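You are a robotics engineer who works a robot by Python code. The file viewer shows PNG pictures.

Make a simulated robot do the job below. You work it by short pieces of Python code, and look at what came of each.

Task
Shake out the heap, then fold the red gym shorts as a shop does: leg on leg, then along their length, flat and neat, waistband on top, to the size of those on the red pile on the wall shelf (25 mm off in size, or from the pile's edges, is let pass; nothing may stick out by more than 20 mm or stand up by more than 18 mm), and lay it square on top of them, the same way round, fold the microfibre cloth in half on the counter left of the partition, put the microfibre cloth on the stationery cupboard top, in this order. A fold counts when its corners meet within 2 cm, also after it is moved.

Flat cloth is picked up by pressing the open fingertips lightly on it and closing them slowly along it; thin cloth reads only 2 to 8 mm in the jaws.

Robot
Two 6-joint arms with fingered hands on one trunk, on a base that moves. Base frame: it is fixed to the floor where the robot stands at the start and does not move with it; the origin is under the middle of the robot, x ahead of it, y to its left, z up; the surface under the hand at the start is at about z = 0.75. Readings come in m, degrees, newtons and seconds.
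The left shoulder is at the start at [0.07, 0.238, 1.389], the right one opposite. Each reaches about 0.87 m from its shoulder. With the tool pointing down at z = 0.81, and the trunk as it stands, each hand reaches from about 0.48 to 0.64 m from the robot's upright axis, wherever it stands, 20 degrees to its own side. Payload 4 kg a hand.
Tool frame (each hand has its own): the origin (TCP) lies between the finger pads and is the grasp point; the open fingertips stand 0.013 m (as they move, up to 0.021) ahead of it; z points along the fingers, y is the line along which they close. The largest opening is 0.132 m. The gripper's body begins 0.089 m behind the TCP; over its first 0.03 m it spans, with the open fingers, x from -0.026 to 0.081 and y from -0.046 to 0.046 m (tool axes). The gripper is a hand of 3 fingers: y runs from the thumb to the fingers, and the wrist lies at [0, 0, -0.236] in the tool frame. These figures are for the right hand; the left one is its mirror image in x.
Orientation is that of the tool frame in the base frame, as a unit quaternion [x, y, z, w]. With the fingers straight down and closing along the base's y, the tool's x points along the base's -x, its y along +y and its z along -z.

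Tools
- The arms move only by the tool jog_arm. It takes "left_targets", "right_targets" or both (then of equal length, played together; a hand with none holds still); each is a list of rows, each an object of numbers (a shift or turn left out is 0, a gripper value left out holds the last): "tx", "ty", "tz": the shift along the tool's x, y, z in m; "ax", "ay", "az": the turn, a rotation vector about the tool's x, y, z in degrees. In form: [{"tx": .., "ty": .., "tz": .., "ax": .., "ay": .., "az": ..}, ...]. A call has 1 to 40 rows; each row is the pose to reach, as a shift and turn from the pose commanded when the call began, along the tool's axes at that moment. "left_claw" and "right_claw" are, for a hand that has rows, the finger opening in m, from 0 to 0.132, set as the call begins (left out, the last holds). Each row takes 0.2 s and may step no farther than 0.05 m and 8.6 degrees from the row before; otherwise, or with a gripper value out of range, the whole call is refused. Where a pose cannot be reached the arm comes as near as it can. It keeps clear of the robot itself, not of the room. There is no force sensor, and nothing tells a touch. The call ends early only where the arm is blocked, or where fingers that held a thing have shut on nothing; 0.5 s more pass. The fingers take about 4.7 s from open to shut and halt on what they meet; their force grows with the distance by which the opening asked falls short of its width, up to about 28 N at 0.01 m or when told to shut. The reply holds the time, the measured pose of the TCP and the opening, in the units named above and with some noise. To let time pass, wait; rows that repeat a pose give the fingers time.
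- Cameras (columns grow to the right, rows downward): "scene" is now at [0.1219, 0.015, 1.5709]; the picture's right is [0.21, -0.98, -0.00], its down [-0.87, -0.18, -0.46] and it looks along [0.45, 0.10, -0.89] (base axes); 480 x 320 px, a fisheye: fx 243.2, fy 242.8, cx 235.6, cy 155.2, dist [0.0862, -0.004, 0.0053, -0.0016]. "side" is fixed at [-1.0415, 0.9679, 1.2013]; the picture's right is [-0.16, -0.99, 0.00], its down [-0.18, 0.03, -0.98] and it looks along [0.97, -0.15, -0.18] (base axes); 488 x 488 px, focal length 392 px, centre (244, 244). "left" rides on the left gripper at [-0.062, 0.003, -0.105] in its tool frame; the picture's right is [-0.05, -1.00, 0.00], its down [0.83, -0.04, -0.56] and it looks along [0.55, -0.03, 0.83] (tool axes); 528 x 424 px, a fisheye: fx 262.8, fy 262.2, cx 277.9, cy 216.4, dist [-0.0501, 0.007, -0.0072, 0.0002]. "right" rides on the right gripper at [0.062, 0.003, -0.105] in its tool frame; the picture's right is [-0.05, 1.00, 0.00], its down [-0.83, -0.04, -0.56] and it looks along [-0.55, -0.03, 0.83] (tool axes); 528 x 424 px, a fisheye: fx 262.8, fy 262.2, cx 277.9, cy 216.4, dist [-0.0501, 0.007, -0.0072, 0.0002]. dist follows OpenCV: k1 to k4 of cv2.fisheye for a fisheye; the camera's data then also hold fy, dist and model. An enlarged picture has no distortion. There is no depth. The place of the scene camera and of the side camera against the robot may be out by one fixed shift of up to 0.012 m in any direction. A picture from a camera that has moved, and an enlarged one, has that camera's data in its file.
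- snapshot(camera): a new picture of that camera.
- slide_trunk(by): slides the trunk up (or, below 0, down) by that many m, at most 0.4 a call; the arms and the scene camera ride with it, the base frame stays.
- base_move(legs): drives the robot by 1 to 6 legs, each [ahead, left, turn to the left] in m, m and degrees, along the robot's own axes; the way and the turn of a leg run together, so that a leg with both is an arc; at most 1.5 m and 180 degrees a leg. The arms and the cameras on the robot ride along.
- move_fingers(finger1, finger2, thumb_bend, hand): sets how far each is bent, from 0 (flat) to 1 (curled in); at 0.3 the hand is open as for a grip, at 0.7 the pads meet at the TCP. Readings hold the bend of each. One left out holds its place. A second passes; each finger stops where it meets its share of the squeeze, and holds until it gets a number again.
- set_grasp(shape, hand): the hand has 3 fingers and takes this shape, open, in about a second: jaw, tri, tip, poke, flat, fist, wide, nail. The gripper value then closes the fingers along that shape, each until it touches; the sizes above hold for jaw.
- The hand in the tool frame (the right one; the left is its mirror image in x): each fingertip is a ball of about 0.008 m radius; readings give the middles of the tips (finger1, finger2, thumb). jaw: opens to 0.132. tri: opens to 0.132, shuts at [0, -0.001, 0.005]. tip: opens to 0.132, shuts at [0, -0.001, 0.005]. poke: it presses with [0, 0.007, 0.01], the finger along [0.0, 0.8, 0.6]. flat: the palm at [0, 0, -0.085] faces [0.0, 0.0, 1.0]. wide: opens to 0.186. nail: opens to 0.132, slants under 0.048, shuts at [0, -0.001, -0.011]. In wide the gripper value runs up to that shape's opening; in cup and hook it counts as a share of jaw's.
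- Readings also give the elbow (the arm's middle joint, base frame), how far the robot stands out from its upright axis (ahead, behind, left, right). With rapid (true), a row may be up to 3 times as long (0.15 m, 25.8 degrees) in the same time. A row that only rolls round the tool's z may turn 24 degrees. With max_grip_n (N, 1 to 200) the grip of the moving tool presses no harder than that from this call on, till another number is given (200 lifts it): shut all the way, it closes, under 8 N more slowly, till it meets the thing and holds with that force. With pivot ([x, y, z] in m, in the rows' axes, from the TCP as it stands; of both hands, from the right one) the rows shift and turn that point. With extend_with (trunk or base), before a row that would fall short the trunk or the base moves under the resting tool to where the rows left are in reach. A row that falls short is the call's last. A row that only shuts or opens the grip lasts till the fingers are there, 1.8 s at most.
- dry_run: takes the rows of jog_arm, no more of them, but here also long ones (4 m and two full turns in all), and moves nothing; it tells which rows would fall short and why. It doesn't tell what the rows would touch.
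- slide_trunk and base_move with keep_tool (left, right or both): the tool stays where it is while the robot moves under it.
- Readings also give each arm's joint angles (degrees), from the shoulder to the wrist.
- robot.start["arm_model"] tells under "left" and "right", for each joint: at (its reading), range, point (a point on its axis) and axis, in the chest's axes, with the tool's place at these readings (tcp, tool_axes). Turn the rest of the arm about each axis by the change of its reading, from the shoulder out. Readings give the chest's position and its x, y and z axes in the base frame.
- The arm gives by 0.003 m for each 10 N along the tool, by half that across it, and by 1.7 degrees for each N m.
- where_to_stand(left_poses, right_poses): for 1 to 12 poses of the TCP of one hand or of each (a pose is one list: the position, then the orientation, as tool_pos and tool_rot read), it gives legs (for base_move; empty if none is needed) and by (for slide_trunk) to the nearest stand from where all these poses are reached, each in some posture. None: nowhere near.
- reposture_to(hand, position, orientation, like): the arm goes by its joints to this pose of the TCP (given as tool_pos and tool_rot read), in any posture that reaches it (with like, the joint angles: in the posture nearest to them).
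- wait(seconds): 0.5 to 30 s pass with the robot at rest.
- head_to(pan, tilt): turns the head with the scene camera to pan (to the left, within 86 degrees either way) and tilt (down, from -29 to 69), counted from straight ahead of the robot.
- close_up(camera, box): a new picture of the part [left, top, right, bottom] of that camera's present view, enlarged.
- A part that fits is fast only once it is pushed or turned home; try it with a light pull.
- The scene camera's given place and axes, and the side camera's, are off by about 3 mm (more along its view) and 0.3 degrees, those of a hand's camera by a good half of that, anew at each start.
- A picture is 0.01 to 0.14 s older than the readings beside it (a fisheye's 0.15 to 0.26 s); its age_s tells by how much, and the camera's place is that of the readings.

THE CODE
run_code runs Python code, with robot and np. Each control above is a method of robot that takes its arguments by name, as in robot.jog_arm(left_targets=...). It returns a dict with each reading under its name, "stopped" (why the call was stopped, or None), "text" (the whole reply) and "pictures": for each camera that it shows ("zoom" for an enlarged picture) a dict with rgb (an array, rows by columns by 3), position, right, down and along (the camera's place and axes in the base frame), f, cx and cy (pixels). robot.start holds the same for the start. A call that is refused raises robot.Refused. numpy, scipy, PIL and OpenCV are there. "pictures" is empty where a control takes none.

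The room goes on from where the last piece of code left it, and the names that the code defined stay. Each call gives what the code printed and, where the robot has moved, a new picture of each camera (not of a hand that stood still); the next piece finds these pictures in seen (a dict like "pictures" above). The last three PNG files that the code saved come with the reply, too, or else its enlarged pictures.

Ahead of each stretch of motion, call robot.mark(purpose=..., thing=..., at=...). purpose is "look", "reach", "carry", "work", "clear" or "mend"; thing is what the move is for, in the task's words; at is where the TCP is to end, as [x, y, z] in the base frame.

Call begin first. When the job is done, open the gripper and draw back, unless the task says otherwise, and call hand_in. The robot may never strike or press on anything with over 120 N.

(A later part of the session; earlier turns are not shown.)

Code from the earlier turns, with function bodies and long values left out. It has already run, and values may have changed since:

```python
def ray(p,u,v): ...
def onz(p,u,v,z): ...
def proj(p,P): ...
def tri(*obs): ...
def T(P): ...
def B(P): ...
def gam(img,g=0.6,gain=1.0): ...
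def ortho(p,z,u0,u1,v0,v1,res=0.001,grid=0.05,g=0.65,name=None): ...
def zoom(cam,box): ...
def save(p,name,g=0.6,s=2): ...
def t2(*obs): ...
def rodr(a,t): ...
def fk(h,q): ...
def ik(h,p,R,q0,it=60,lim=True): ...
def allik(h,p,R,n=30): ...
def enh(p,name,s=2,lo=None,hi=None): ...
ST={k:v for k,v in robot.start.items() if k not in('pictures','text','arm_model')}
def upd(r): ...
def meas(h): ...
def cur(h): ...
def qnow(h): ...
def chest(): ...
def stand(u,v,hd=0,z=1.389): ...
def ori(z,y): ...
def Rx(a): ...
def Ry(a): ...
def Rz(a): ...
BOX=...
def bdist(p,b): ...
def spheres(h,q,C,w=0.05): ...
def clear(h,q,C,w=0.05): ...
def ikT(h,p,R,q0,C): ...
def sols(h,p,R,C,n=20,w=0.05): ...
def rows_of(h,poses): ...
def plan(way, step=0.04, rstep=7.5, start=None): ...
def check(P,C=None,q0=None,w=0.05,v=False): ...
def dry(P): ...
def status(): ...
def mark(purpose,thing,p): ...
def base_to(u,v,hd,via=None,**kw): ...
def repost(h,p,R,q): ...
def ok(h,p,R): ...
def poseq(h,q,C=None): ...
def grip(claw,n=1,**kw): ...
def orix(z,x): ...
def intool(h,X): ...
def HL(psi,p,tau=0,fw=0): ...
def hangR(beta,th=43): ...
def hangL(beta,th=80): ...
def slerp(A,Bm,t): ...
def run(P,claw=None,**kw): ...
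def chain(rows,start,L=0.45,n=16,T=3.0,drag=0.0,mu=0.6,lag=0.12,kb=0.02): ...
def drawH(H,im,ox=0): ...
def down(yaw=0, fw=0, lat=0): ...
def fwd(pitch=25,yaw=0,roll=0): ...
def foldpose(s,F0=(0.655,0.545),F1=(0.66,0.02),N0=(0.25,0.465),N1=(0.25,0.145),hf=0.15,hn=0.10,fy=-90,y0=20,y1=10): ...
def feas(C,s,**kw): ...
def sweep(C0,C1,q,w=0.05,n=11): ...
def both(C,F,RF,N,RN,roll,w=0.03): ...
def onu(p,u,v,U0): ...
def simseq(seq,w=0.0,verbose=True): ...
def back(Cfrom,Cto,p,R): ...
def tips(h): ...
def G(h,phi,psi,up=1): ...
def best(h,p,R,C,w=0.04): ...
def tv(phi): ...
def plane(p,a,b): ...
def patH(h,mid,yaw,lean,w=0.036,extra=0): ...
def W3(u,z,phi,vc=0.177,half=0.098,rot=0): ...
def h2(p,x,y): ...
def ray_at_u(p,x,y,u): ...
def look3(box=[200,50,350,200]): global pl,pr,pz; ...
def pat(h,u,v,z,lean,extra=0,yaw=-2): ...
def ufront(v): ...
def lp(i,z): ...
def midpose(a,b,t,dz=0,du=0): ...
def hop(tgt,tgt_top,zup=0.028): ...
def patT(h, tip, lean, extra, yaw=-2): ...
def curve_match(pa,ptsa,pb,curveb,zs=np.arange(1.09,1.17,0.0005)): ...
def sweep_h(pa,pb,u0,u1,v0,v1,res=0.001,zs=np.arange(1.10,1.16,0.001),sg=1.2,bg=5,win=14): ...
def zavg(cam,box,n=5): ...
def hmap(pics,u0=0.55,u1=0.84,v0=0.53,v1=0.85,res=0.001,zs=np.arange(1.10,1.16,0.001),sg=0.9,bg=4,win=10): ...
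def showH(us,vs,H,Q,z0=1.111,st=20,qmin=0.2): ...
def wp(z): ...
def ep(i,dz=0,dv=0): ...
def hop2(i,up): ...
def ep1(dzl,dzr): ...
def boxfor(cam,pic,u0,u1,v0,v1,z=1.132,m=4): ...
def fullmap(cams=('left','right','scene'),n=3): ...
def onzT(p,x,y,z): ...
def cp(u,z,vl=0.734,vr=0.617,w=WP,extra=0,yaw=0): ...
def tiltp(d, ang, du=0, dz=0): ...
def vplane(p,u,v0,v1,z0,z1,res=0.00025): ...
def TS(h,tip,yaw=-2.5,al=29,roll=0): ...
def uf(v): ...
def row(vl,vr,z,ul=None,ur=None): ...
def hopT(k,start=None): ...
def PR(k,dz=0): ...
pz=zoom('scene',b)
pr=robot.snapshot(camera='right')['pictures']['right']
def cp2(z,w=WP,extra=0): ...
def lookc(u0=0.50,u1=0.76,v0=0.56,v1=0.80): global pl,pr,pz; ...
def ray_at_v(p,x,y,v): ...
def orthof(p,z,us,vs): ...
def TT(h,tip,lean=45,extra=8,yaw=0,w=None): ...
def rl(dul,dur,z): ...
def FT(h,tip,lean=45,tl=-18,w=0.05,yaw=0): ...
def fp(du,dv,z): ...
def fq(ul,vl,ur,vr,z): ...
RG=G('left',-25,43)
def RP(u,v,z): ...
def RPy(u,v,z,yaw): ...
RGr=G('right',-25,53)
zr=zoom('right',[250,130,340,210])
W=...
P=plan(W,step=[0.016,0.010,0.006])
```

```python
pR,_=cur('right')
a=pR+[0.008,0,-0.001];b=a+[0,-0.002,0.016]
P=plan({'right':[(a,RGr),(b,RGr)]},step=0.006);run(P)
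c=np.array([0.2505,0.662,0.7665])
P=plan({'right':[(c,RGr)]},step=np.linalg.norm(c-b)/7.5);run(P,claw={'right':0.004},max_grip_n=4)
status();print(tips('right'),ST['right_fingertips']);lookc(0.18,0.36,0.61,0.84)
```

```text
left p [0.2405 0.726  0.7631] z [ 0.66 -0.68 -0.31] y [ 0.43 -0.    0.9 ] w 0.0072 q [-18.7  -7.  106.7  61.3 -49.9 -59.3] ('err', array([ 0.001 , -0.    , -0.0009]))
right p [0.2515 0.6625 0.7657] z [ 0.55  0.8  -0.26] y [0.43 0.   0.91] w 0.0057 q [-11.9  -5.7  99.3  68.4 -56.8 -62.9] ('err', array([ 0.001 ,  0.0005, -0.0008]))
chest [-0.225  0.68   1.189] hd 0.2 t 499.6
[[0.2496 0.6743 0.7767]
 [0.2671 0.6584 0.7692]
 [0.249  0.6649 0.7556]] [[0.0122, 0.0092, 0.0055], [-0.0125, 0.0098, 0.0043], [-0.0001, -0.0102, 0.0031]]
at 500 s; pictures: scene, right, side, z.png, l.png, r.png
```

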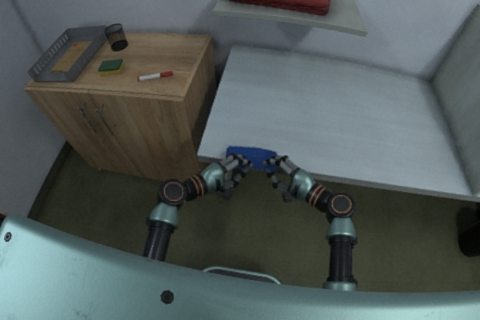

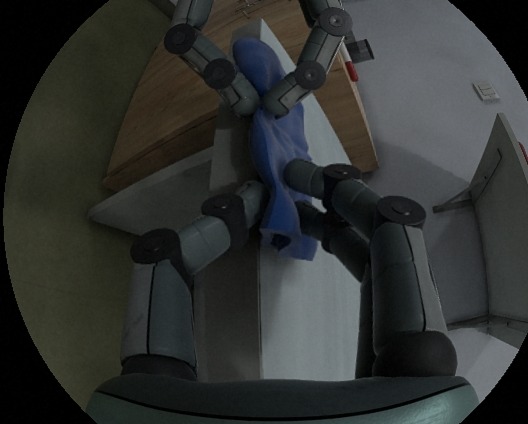

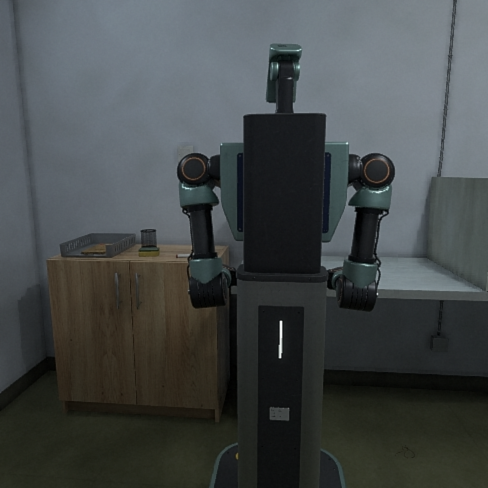

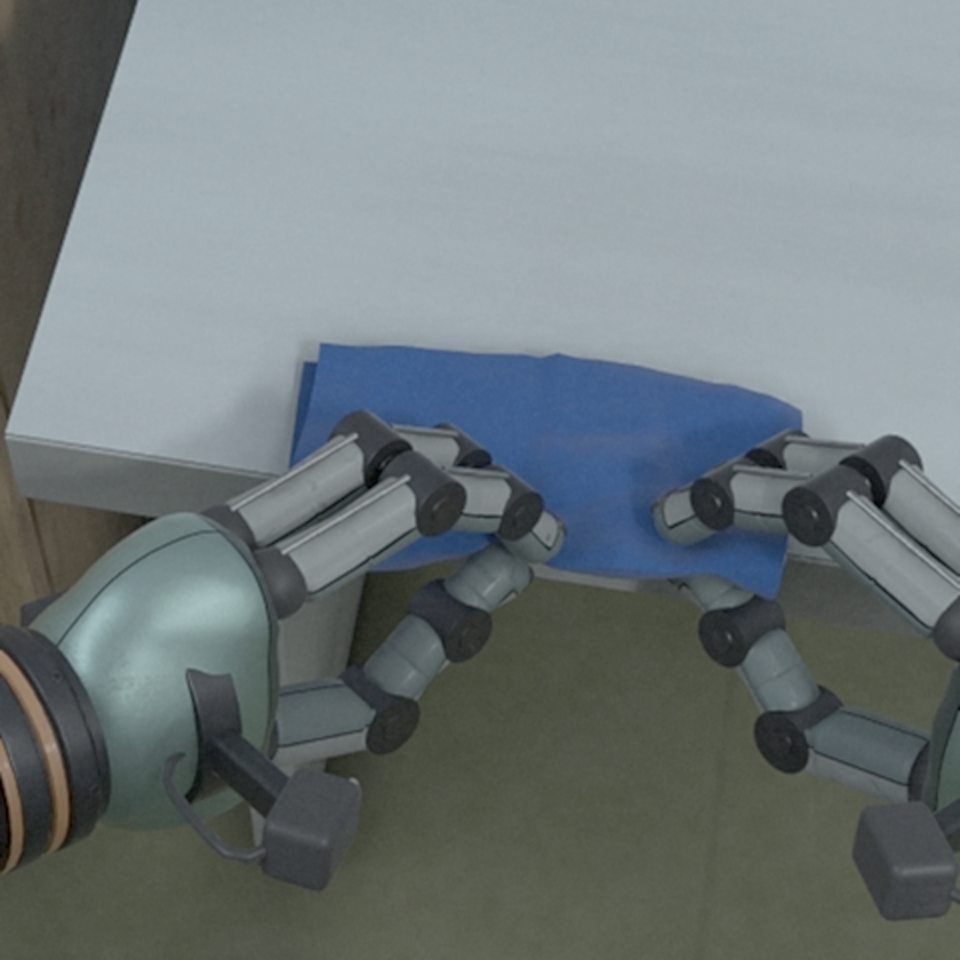

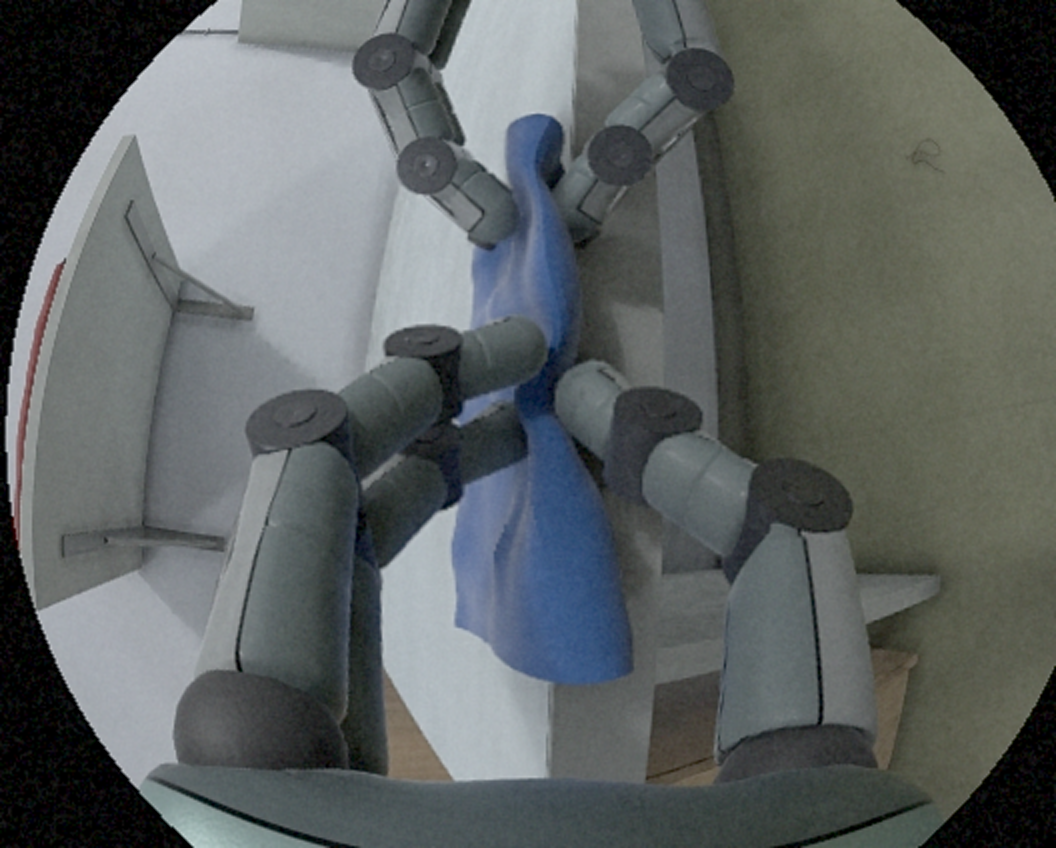

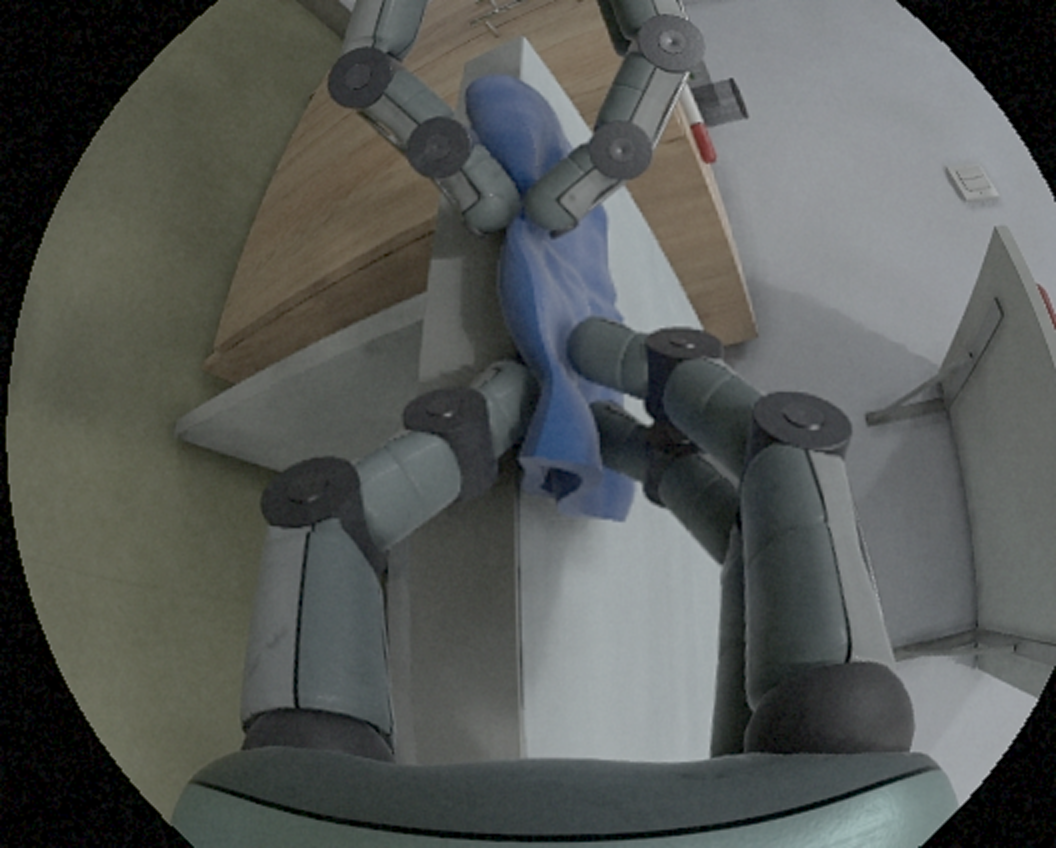

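```python
RGl=G('left',-25,50)
pL,_=cur('left')
a=np.array([0.2425,0.726,0.761])
P=plan({'left':[(a,RG)]},step=np.linalg.norm(a-pL)/7.5)
P2=plan({'left':[((0.246,0.735,0.7585),RG),((0.2555,0.771,0.7585),RGl)]},step=0.012,start={'left':(a,RG)})
P={'left':P['left']+P2['left']};check(P,w=0.056)
mark('reach','microfibre cloth',(0.2505,0.771,0.7665))
run(P,claw={'left':0.056});status();print(tips('left'));lookc(0.18,0.36,0.61,0.84)
```

```text
left rows 13 ikerr 0.0000 maxdq 4 clear (0.049, 'counter', 'palm', 12) qend [-12.   6.  98.  79. -53. -63.]
left p [0.2565 0.7722 0.7583] z [ 0.58 -0.77 -0.27] y [0.42 0.   0.91] w 0.0559 q [-12.1   6.5  98.7  79.2 -52.7 -62.6] ('err', array([ 0.001 ,  0.0012, -0.0002]))
right p [0.2514 0.6627 0.7657] z [ 0.55  0.8  -0.26] y [0.43 0.   0.91] w 0.0057 q [-12.   -5.7  99.4  68.5 -56.8 -62.9] ('err', array([ 0.0009,  0.0007, -0.0008]))
chest [-0.225  0.681  1.189] hd 0.2 t 503.2
[[0.2661 0.7605 0.7937]
 [0.2834 0.7762 0.7862]
 [0.2433 0.7691 0.7239]]
at 503 s; pictures: scene, left, side, z.png, l.png, r.png
```

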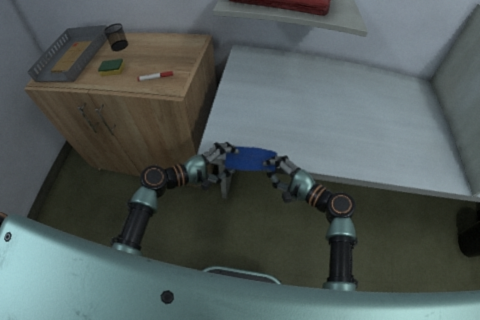

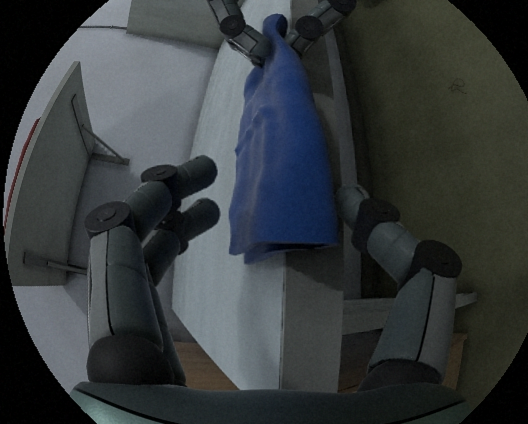

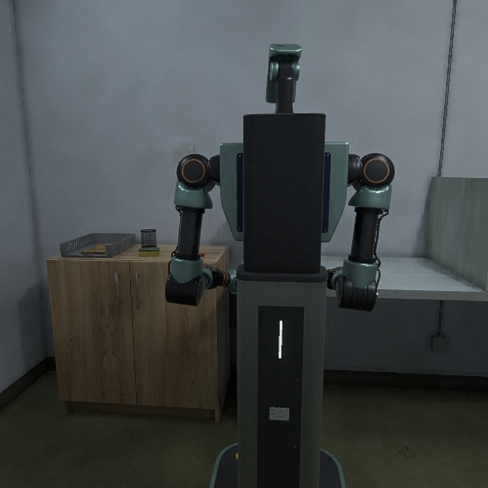

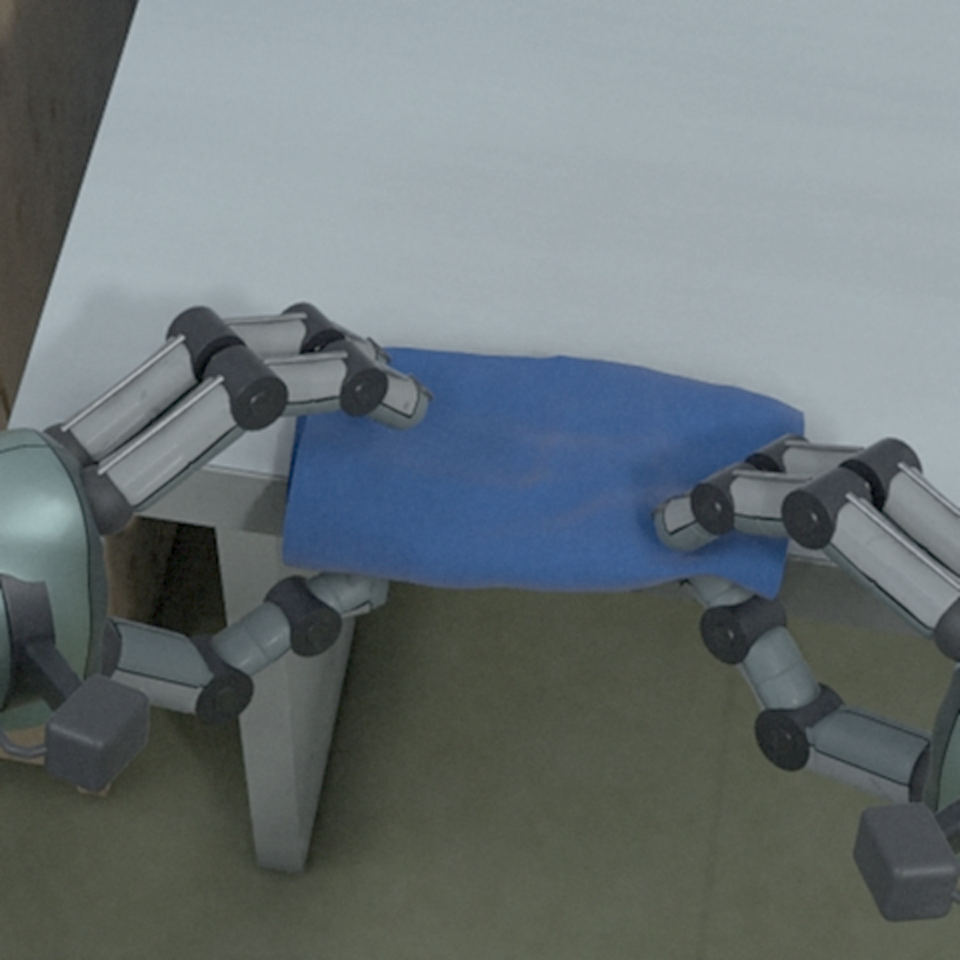

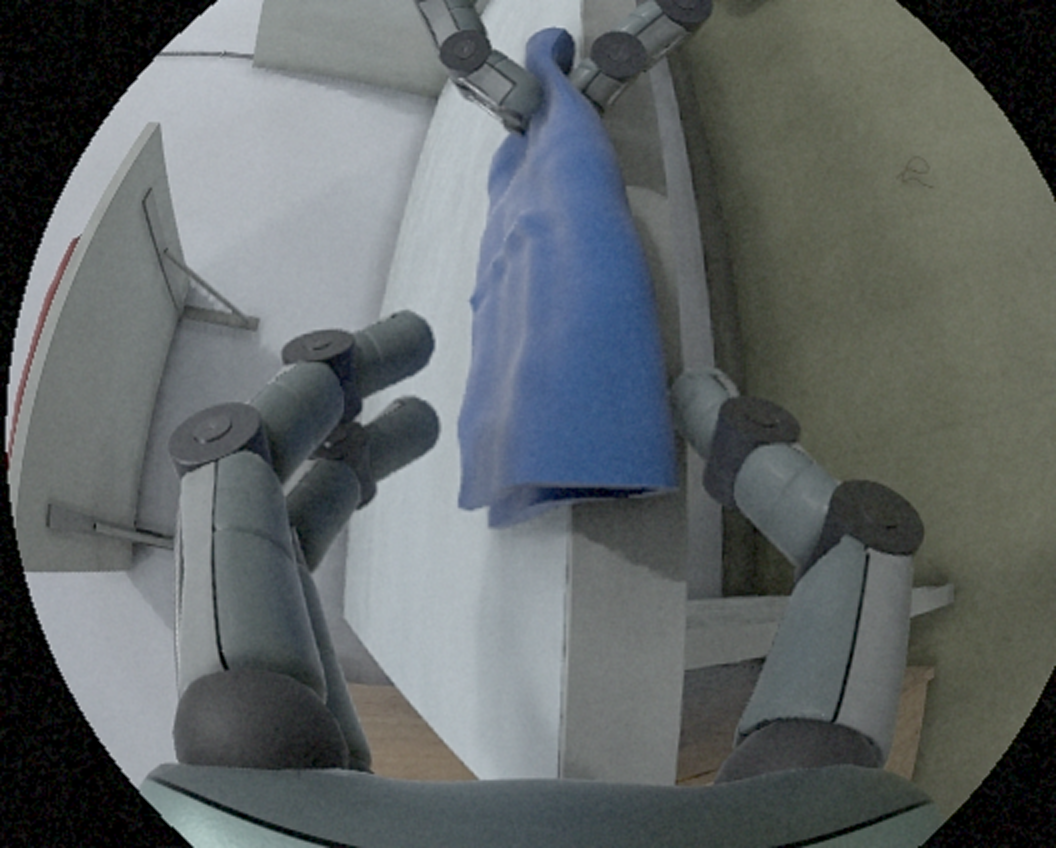

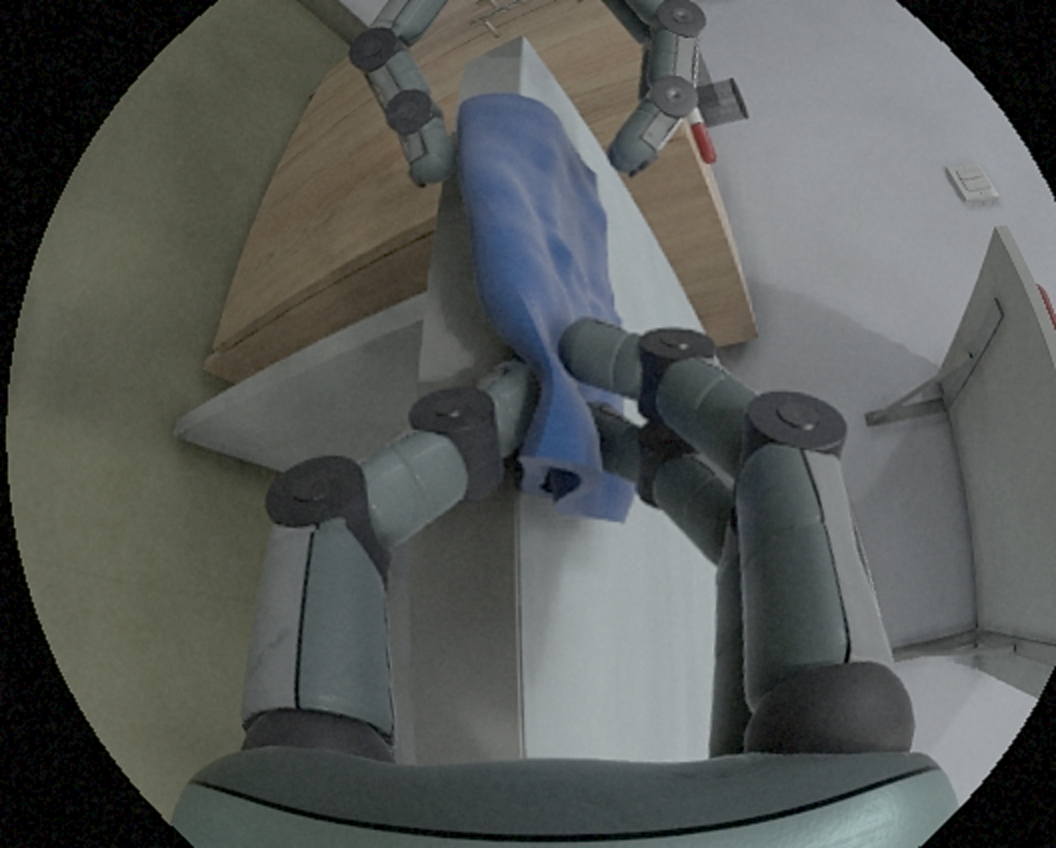

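```python
pL,_=cur('left')
a=pL+[0.0042,0,0.001];b=a+[0,0,0.021]
P=plan({'left':[(a,RGl),(b,RGl)]},step=0.007);run(P)
c=np.array([0.2503,0.771,0.7662])
P=plan({'left':[(c,RGl)]},step=np.linalg.norm(c-b)/8.5);run(P,claw={'left':0.003},max_grip_n=4)
status();print(tips('left'),ST['left_fingertips']);lookc(0.18,0.36,0.61,0.84)
```

```text
left p [0.2512 0.7716 0.7655] z [ 0.58 -0.77 -0.27] y [ 0.42 -0.    0.91] w 0.0065 q [-13.3   6.6 101.   78.4 -52.7 -61.1] ('err', array([ 0.0009,  0.0006, -0.0007]))
right p [0.2513 0.6626 0.7657] z [ 0.55  0.8  -0.26] y [0.43 0.   0.91] w 0.0057 q [-12.   -5.7  99.4  68.5 -56.8 -62.9] ('err', array([ 0.0008,  0.0006, -0.0008]))
chest [-0.225  0.681  1.189] hd 0.2 t 506.6
[[0.2501 0.76   0.7767]
 [0.267  0.7758 0.7697]
 [0.2487 0.769  0.7558]] [[-0.0119, 0.0097, 0.0052], [0.0123, 0.0105, 0.0048], [-0.0003, -0.0099, 0.0032]]
at 507 s; pictures: scene, left, side, z.png, l.png, r.png
```

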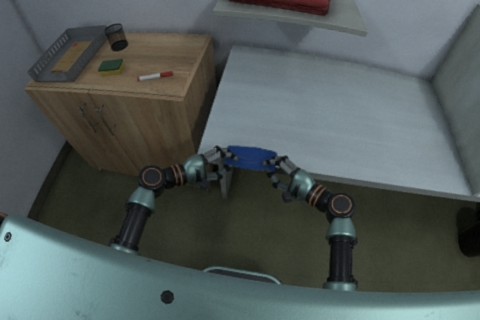

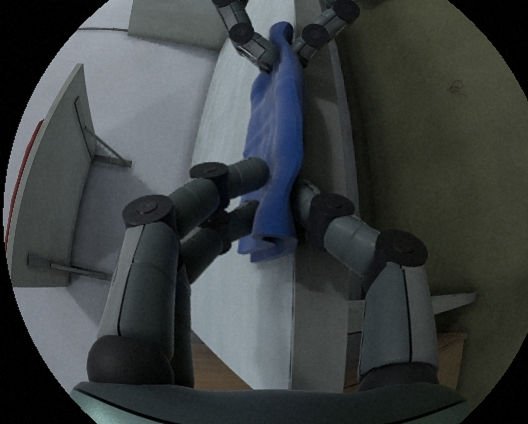

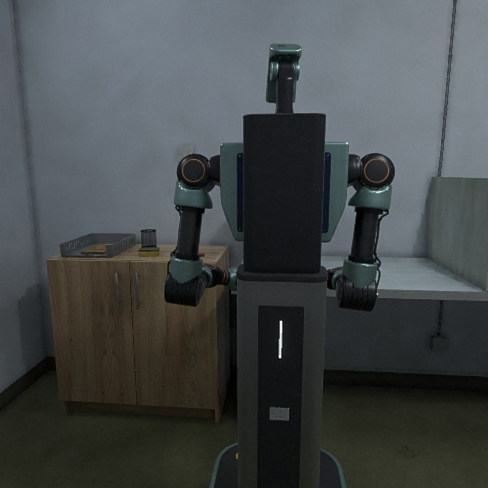

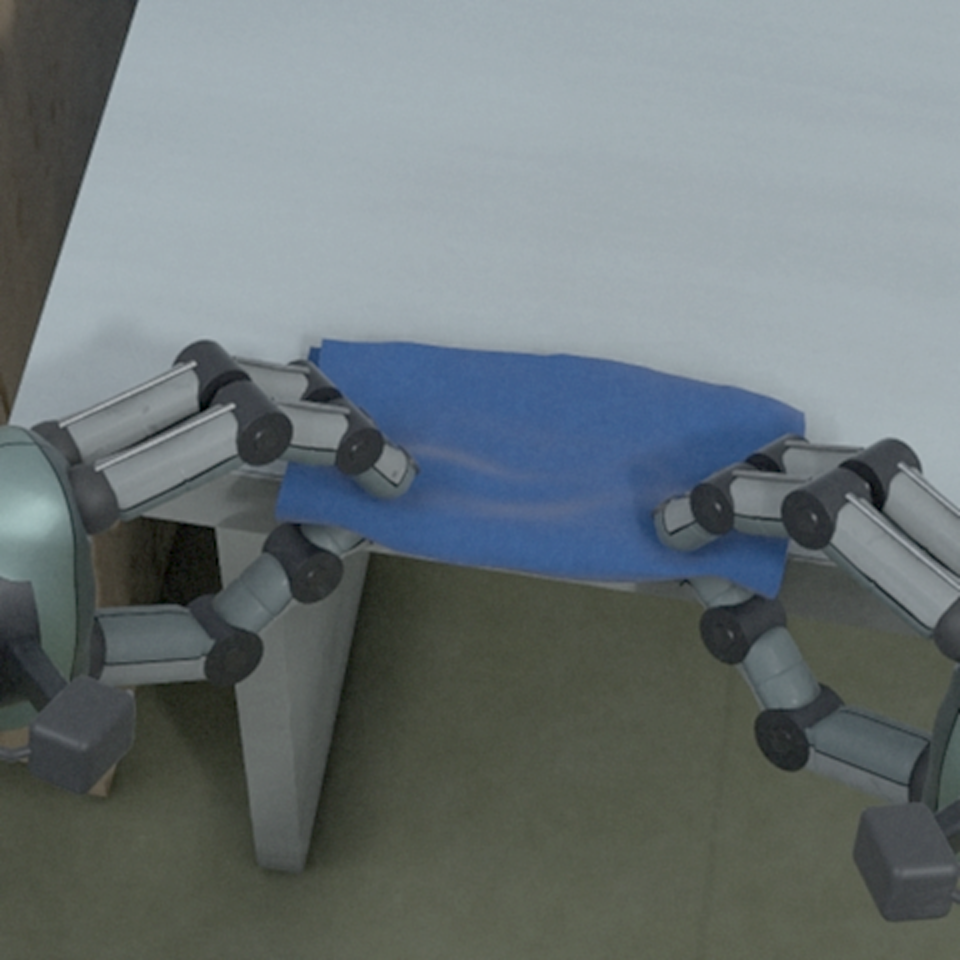

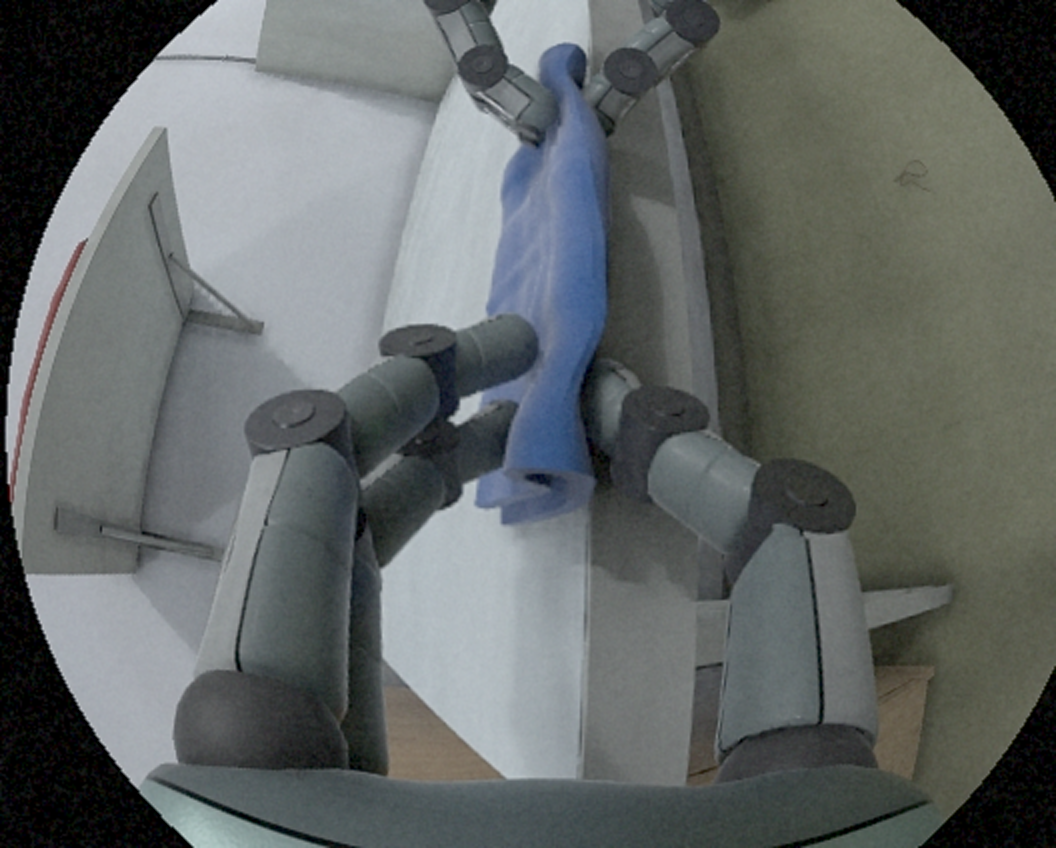

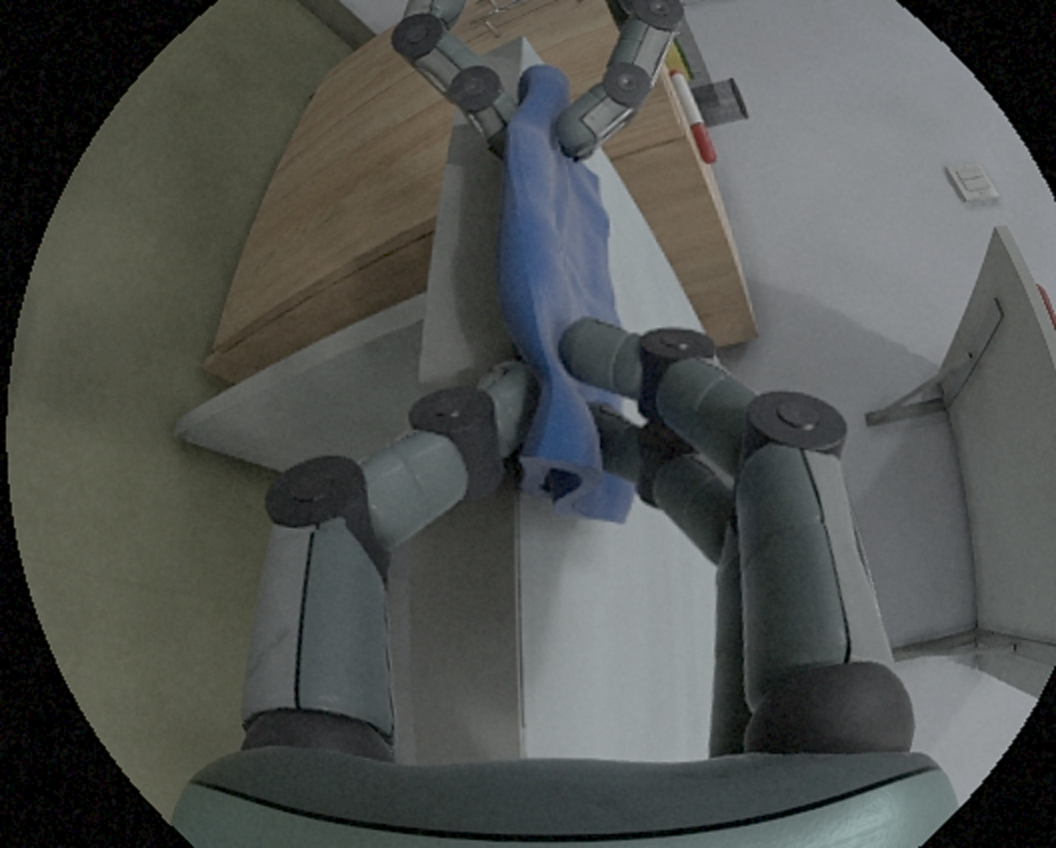

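```python
def HH(u,vc,z,phi,half=0.0545,psl=50,psr=53):
    return {'left':(np.array([u,vc+half,z]),G('left',phi,psl)),'right':(np.array([u,vc-half,z]),G('right',phi,psr))}
vc0=0.7165
seq=[('arm',HH(0.275,vc0,0.80,-25)),('arm',HH(0.36,vc0,0.915,-20)),('base',(-0.12,1.0,0)),('base',(0.03,1.057,0)),
     ('arm',HH(0.715,1.093,0.885,-20)),('arm',HH(0.712,1.093,0.852,-25)),('arm',HH(0.685,1.093,0.830,-45)),('arm',HH(0.68,1.093,0.838,-45,half=0.10))]
simseq(seq,w=0.005);print(BOX.keys())
```

```text
left rows 3 ikerr 0.0000 maxdq 3 clear (0.054, 'counter', 'palm', 0) qend [ -9.   7. 103.  74. -55. -53.]
right rows 3 ikerr 0.0000 maxdq 2 clear (0.05, 'counter', 'palm', 0) qend [ -8.  -6. 101.  65. -59. -56.]
arm-arm 0.087
left rows 8 ikerr 0.0000 maxdq 2 clear (0.061, 'counter', 'palm', 0) qend [  8.   7. 104.  67. -60. -40.]
right rows 8 ikerr 0.0000 maxdq 2 clear (0.057, 'counter', 'palm', 0) qend [  9.  -6. 102.  58. -64. -43.]
arm-arm 0.087
left (0.073, 'cup', 'finger', np.float64(1.0))
right (0.073, 'cup', 'finger', np.float64(1.0))
after base {'left': array([0.465, 1.088, 0.916]), 'right': array([0.465, 0.979, 0.916])}
left (0.051, 'marker', 'finger', np.float64(0.5))
right (0.049, 'shelf', 'wrist', np.float64(1.0))
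after base {'left': array([0.615, 1.145, 0.916]), 'right': array([0.615, 1.036, 0.916])}
left rows 6 ikerr 0.0000 maxdq 5 clear (0.038, 'sponge', 'palm', 4) qend [ 24.   5.  75.  72. -57. -54.]
right rows 6 ikerr 0.0000 maxdq 6 clear (0.04, 'cup', 'finger', 5) qend [ 26.  -4.  72.  66. -57. -55.]
arm-arm 0.087
left rows 2 ikerr 0.0000 maxdq 2 clear (0.011, 'cup', 'finger', 1) qend [ 25.   4.  71.  71. -58. -52.]
right rows 2 ikerr 0.0000 maxdq 2 clear (0.01, 'cup', 'finger', 1) qend [ 26.  -4.  68.  66. -57. -54.]
arm-arm 0.087
left rows 3 ikerr 0.0000 maxdq 9 clear (0.004, 'cup', 'finger', 2) qend [ 25.   5.  74.  60. -69. -29.]
right rows 3 ikerr 0.0000 maxdq 9 clear (0.002, 'cup', 'finger', 2) qend [ 27.  -4.  71.  55. -68. -31.]
arm-arm 0.087
left rows 3 ikerr 0.0000 maxdq 2 clear (0.006, 'cup', 'finger', 0) qend [ 25.  11.  75.  66. -71. -29.]
right rows 3 ikerr 0.0000 maxdq 2 clear (0.005, 'cup', 'finger', 0) qend [ 26.   2.  74.  60. -70. -30.]
arm-arm 0.117
dict_keys(['counter', 'part', 'shelf', 'pile', 'wall', 'cup', 'br1', 'br1b', 'br2', 'br2b', 'marker', 'sponge', 'pencup', 'tray'])
at 507 s; pictures: none, as the robot has not moved
```

```python
a=HH(0.258,vc0,0.782,-25);b=HH(0.29,vc0,0.84,-23);c=HH(0.36,vc0,0.915,-20)
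P=plan({h:[a[h],b[h],c[h]] for h in a},step=[0.007,0.016,0.022]);check(P,w=0.005)
mark('carry','microfibre cloth',(0.685,1.147,0.832))
run(P);status();lookc(0.30,0.48,0.61,0.84)
simseq([('base',(0.03,1.057,0))],w=0.005)
```

```text
left rows 13 ikerr 0.0002 maxdq 3 clear (0.057, 'counter', 'palm', 0) qend [  8.   7. 104.  67. -60. -40.]
right rows 13 ikerr 0.0002 maxdq 3 clear (0.052, 'counter', 'palm', 0) qend [  9.  -6. 102.  58. -64. -43.]
arm-arm 0.087
left p [0.361  0.7715 0.915 ] z [ 0.6  -0.77 -0.22] y [ 0.34 -0.    0.94] w 0.0061 q [  7.2   7.  105.   67.  -60.2 -39.4] ('err', array([0.001 , 0.0005, 0.    ]))
right p [0.3609 0.6621 0.9138] z [ 0.56  0.8  -0.21] y [0.34 0.   0.94] w 0.0057 q [  8.3  -5.9 102.9  58.1 -64.2 -43.2] ('err', array([ 0.0009,  0.0001, -0.0012]))
chest [-0.223  0.68   1.189] hd 0.2 t 509.7
left (0.054, 'marker', 'finger', np.float64(0.7))
right (0.049, 'shelf', 'wrist', np.float64(1.0))
after base {'left': array([0.614, 1.145, 0.916]), 'right': array([0.614, 1.036, 0.916])}
at 510 s; pictures: scene, right, left, side, z.png, l.png, r.png
```

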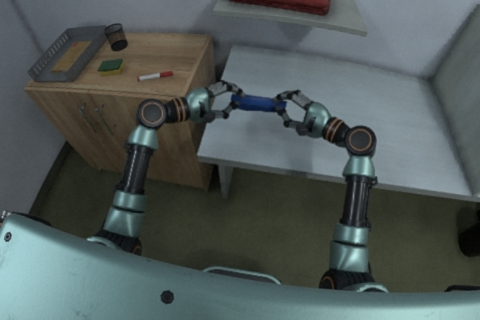

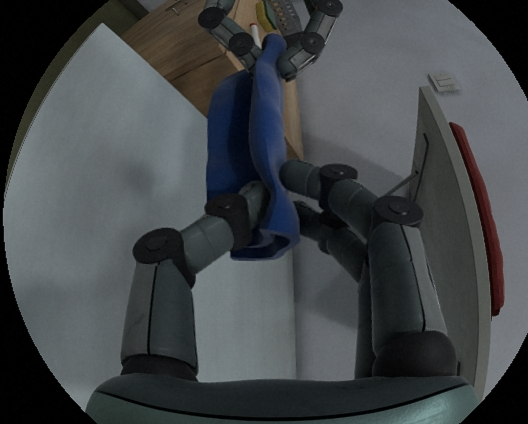

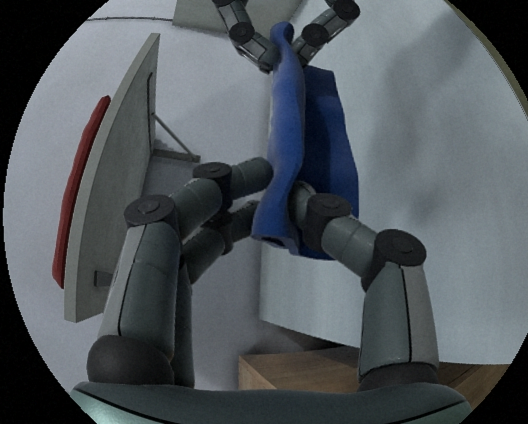

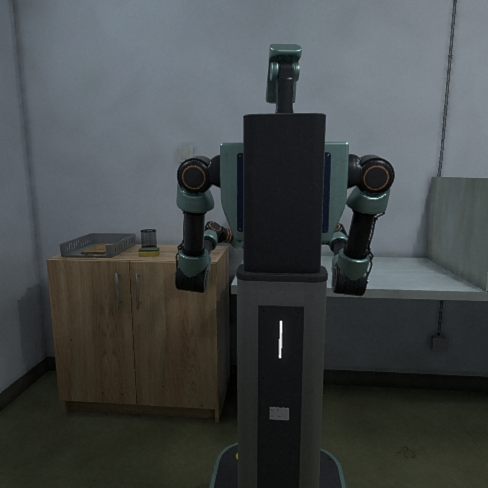

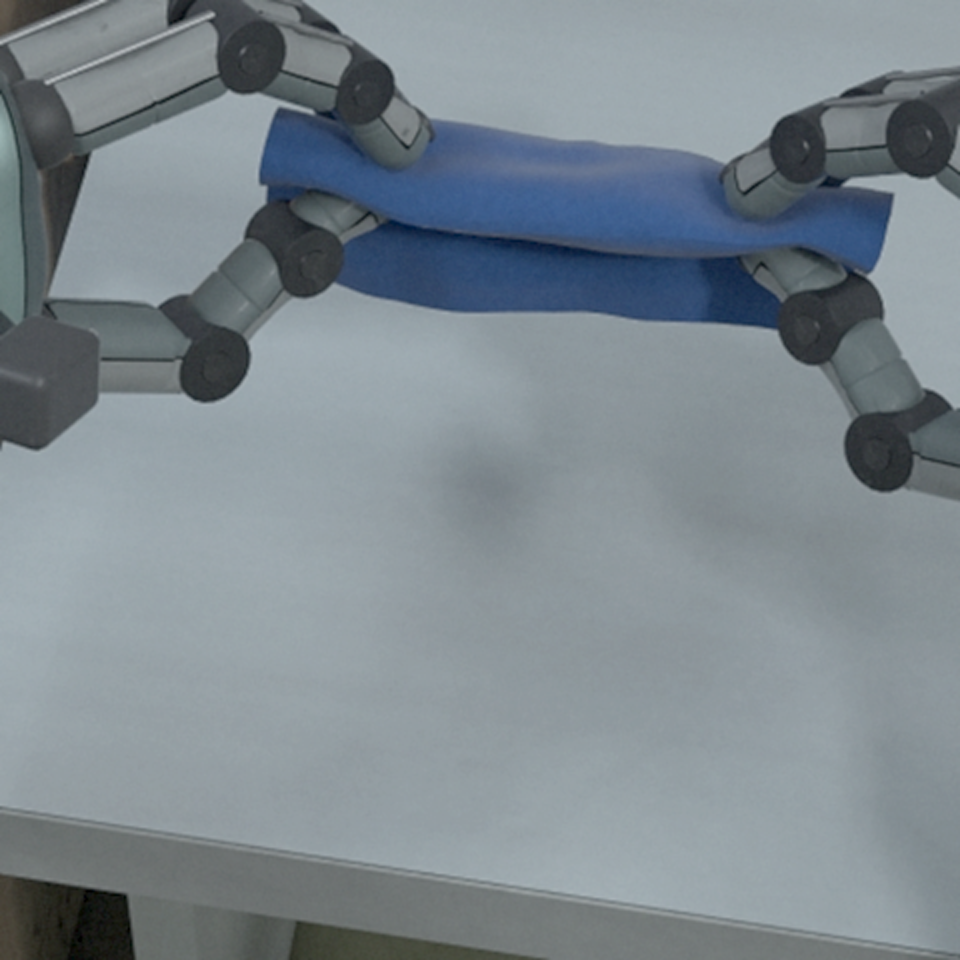

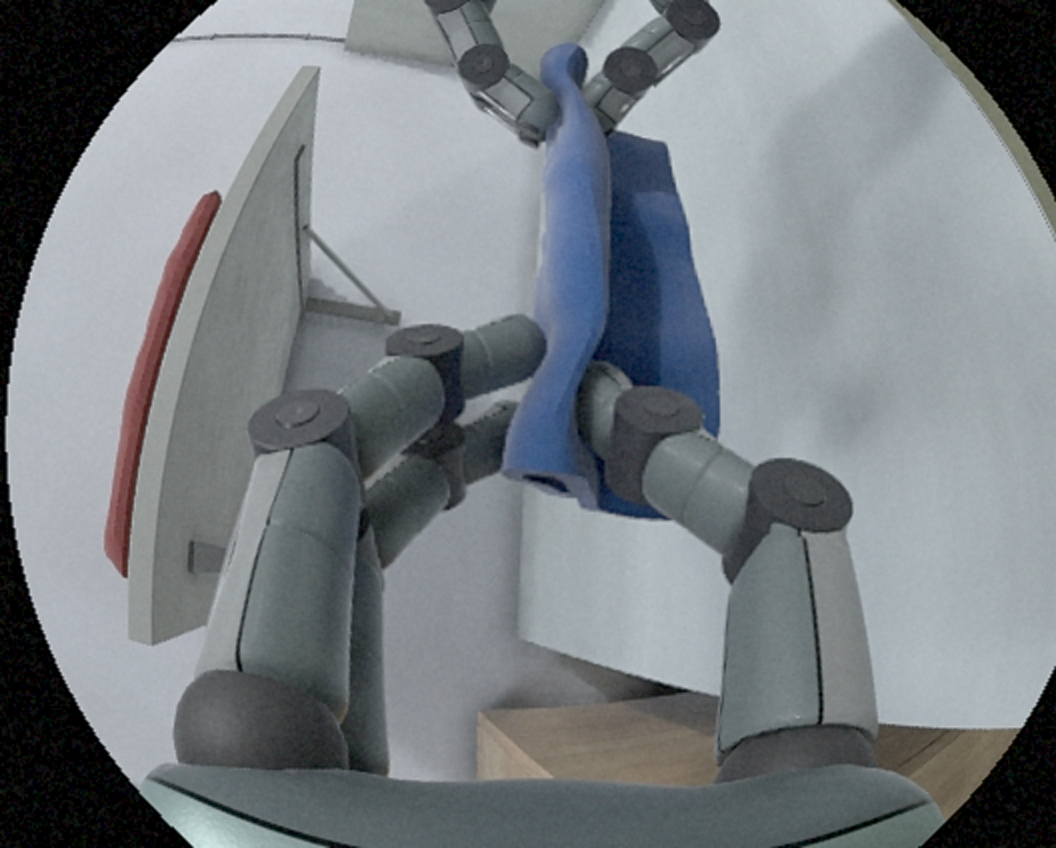

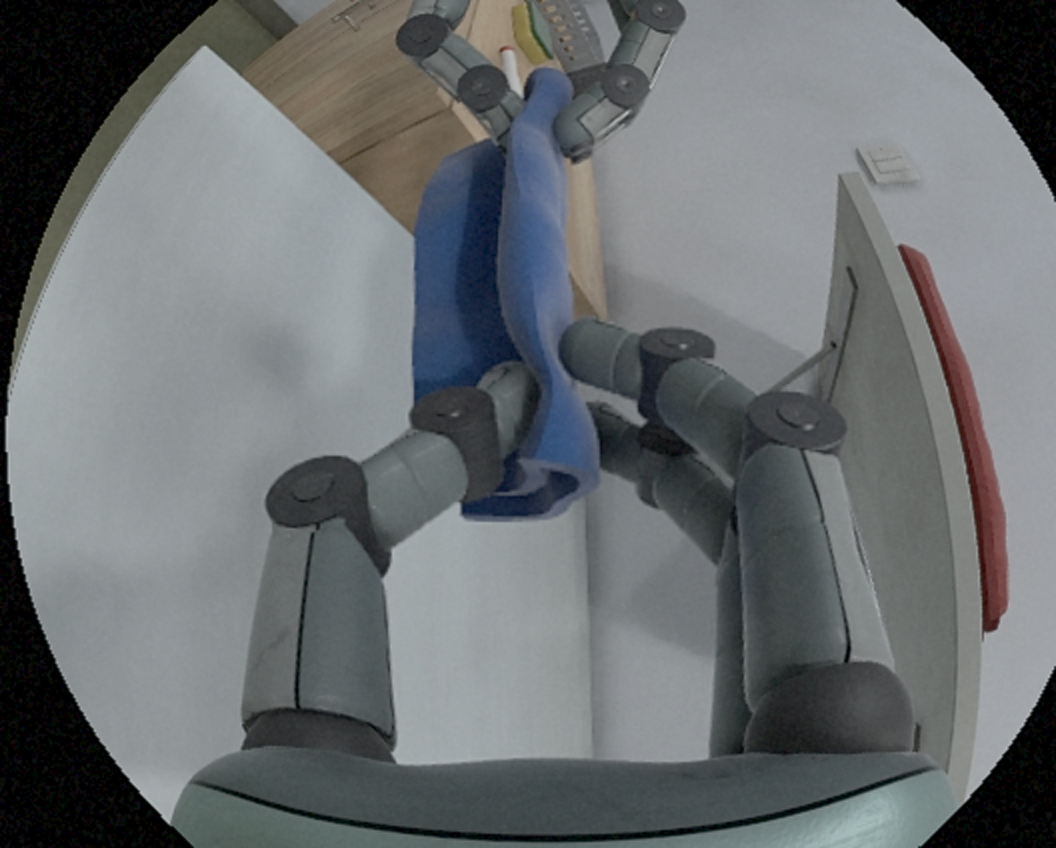

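```python
r=base_to(0.03,1.057,0);status();lookc(0.56,0.82,0.96,1.24)
```

```text
left p [0.61   1.1435 0.9156] z [ 0.6  -0.77 -0.22] y [ 0.34 -0.    0.94] w 0.0061 q [  7.2   6.9 105.   66.9 -60.2 -39.4] 
right p [0.609  1.0346 0.9144] z [ 0.57  0.8  -0.21] y [0.34 0.   0.94] w 0.0057 q [  8.2  -5.9 103.   58.  -64.2 -43.2] 
chest [0.025 1.056 1.189] hd -0.2 t 513.1
at 514 s; pictures: scene, right, left, side, z.png, l.png, r.png
```

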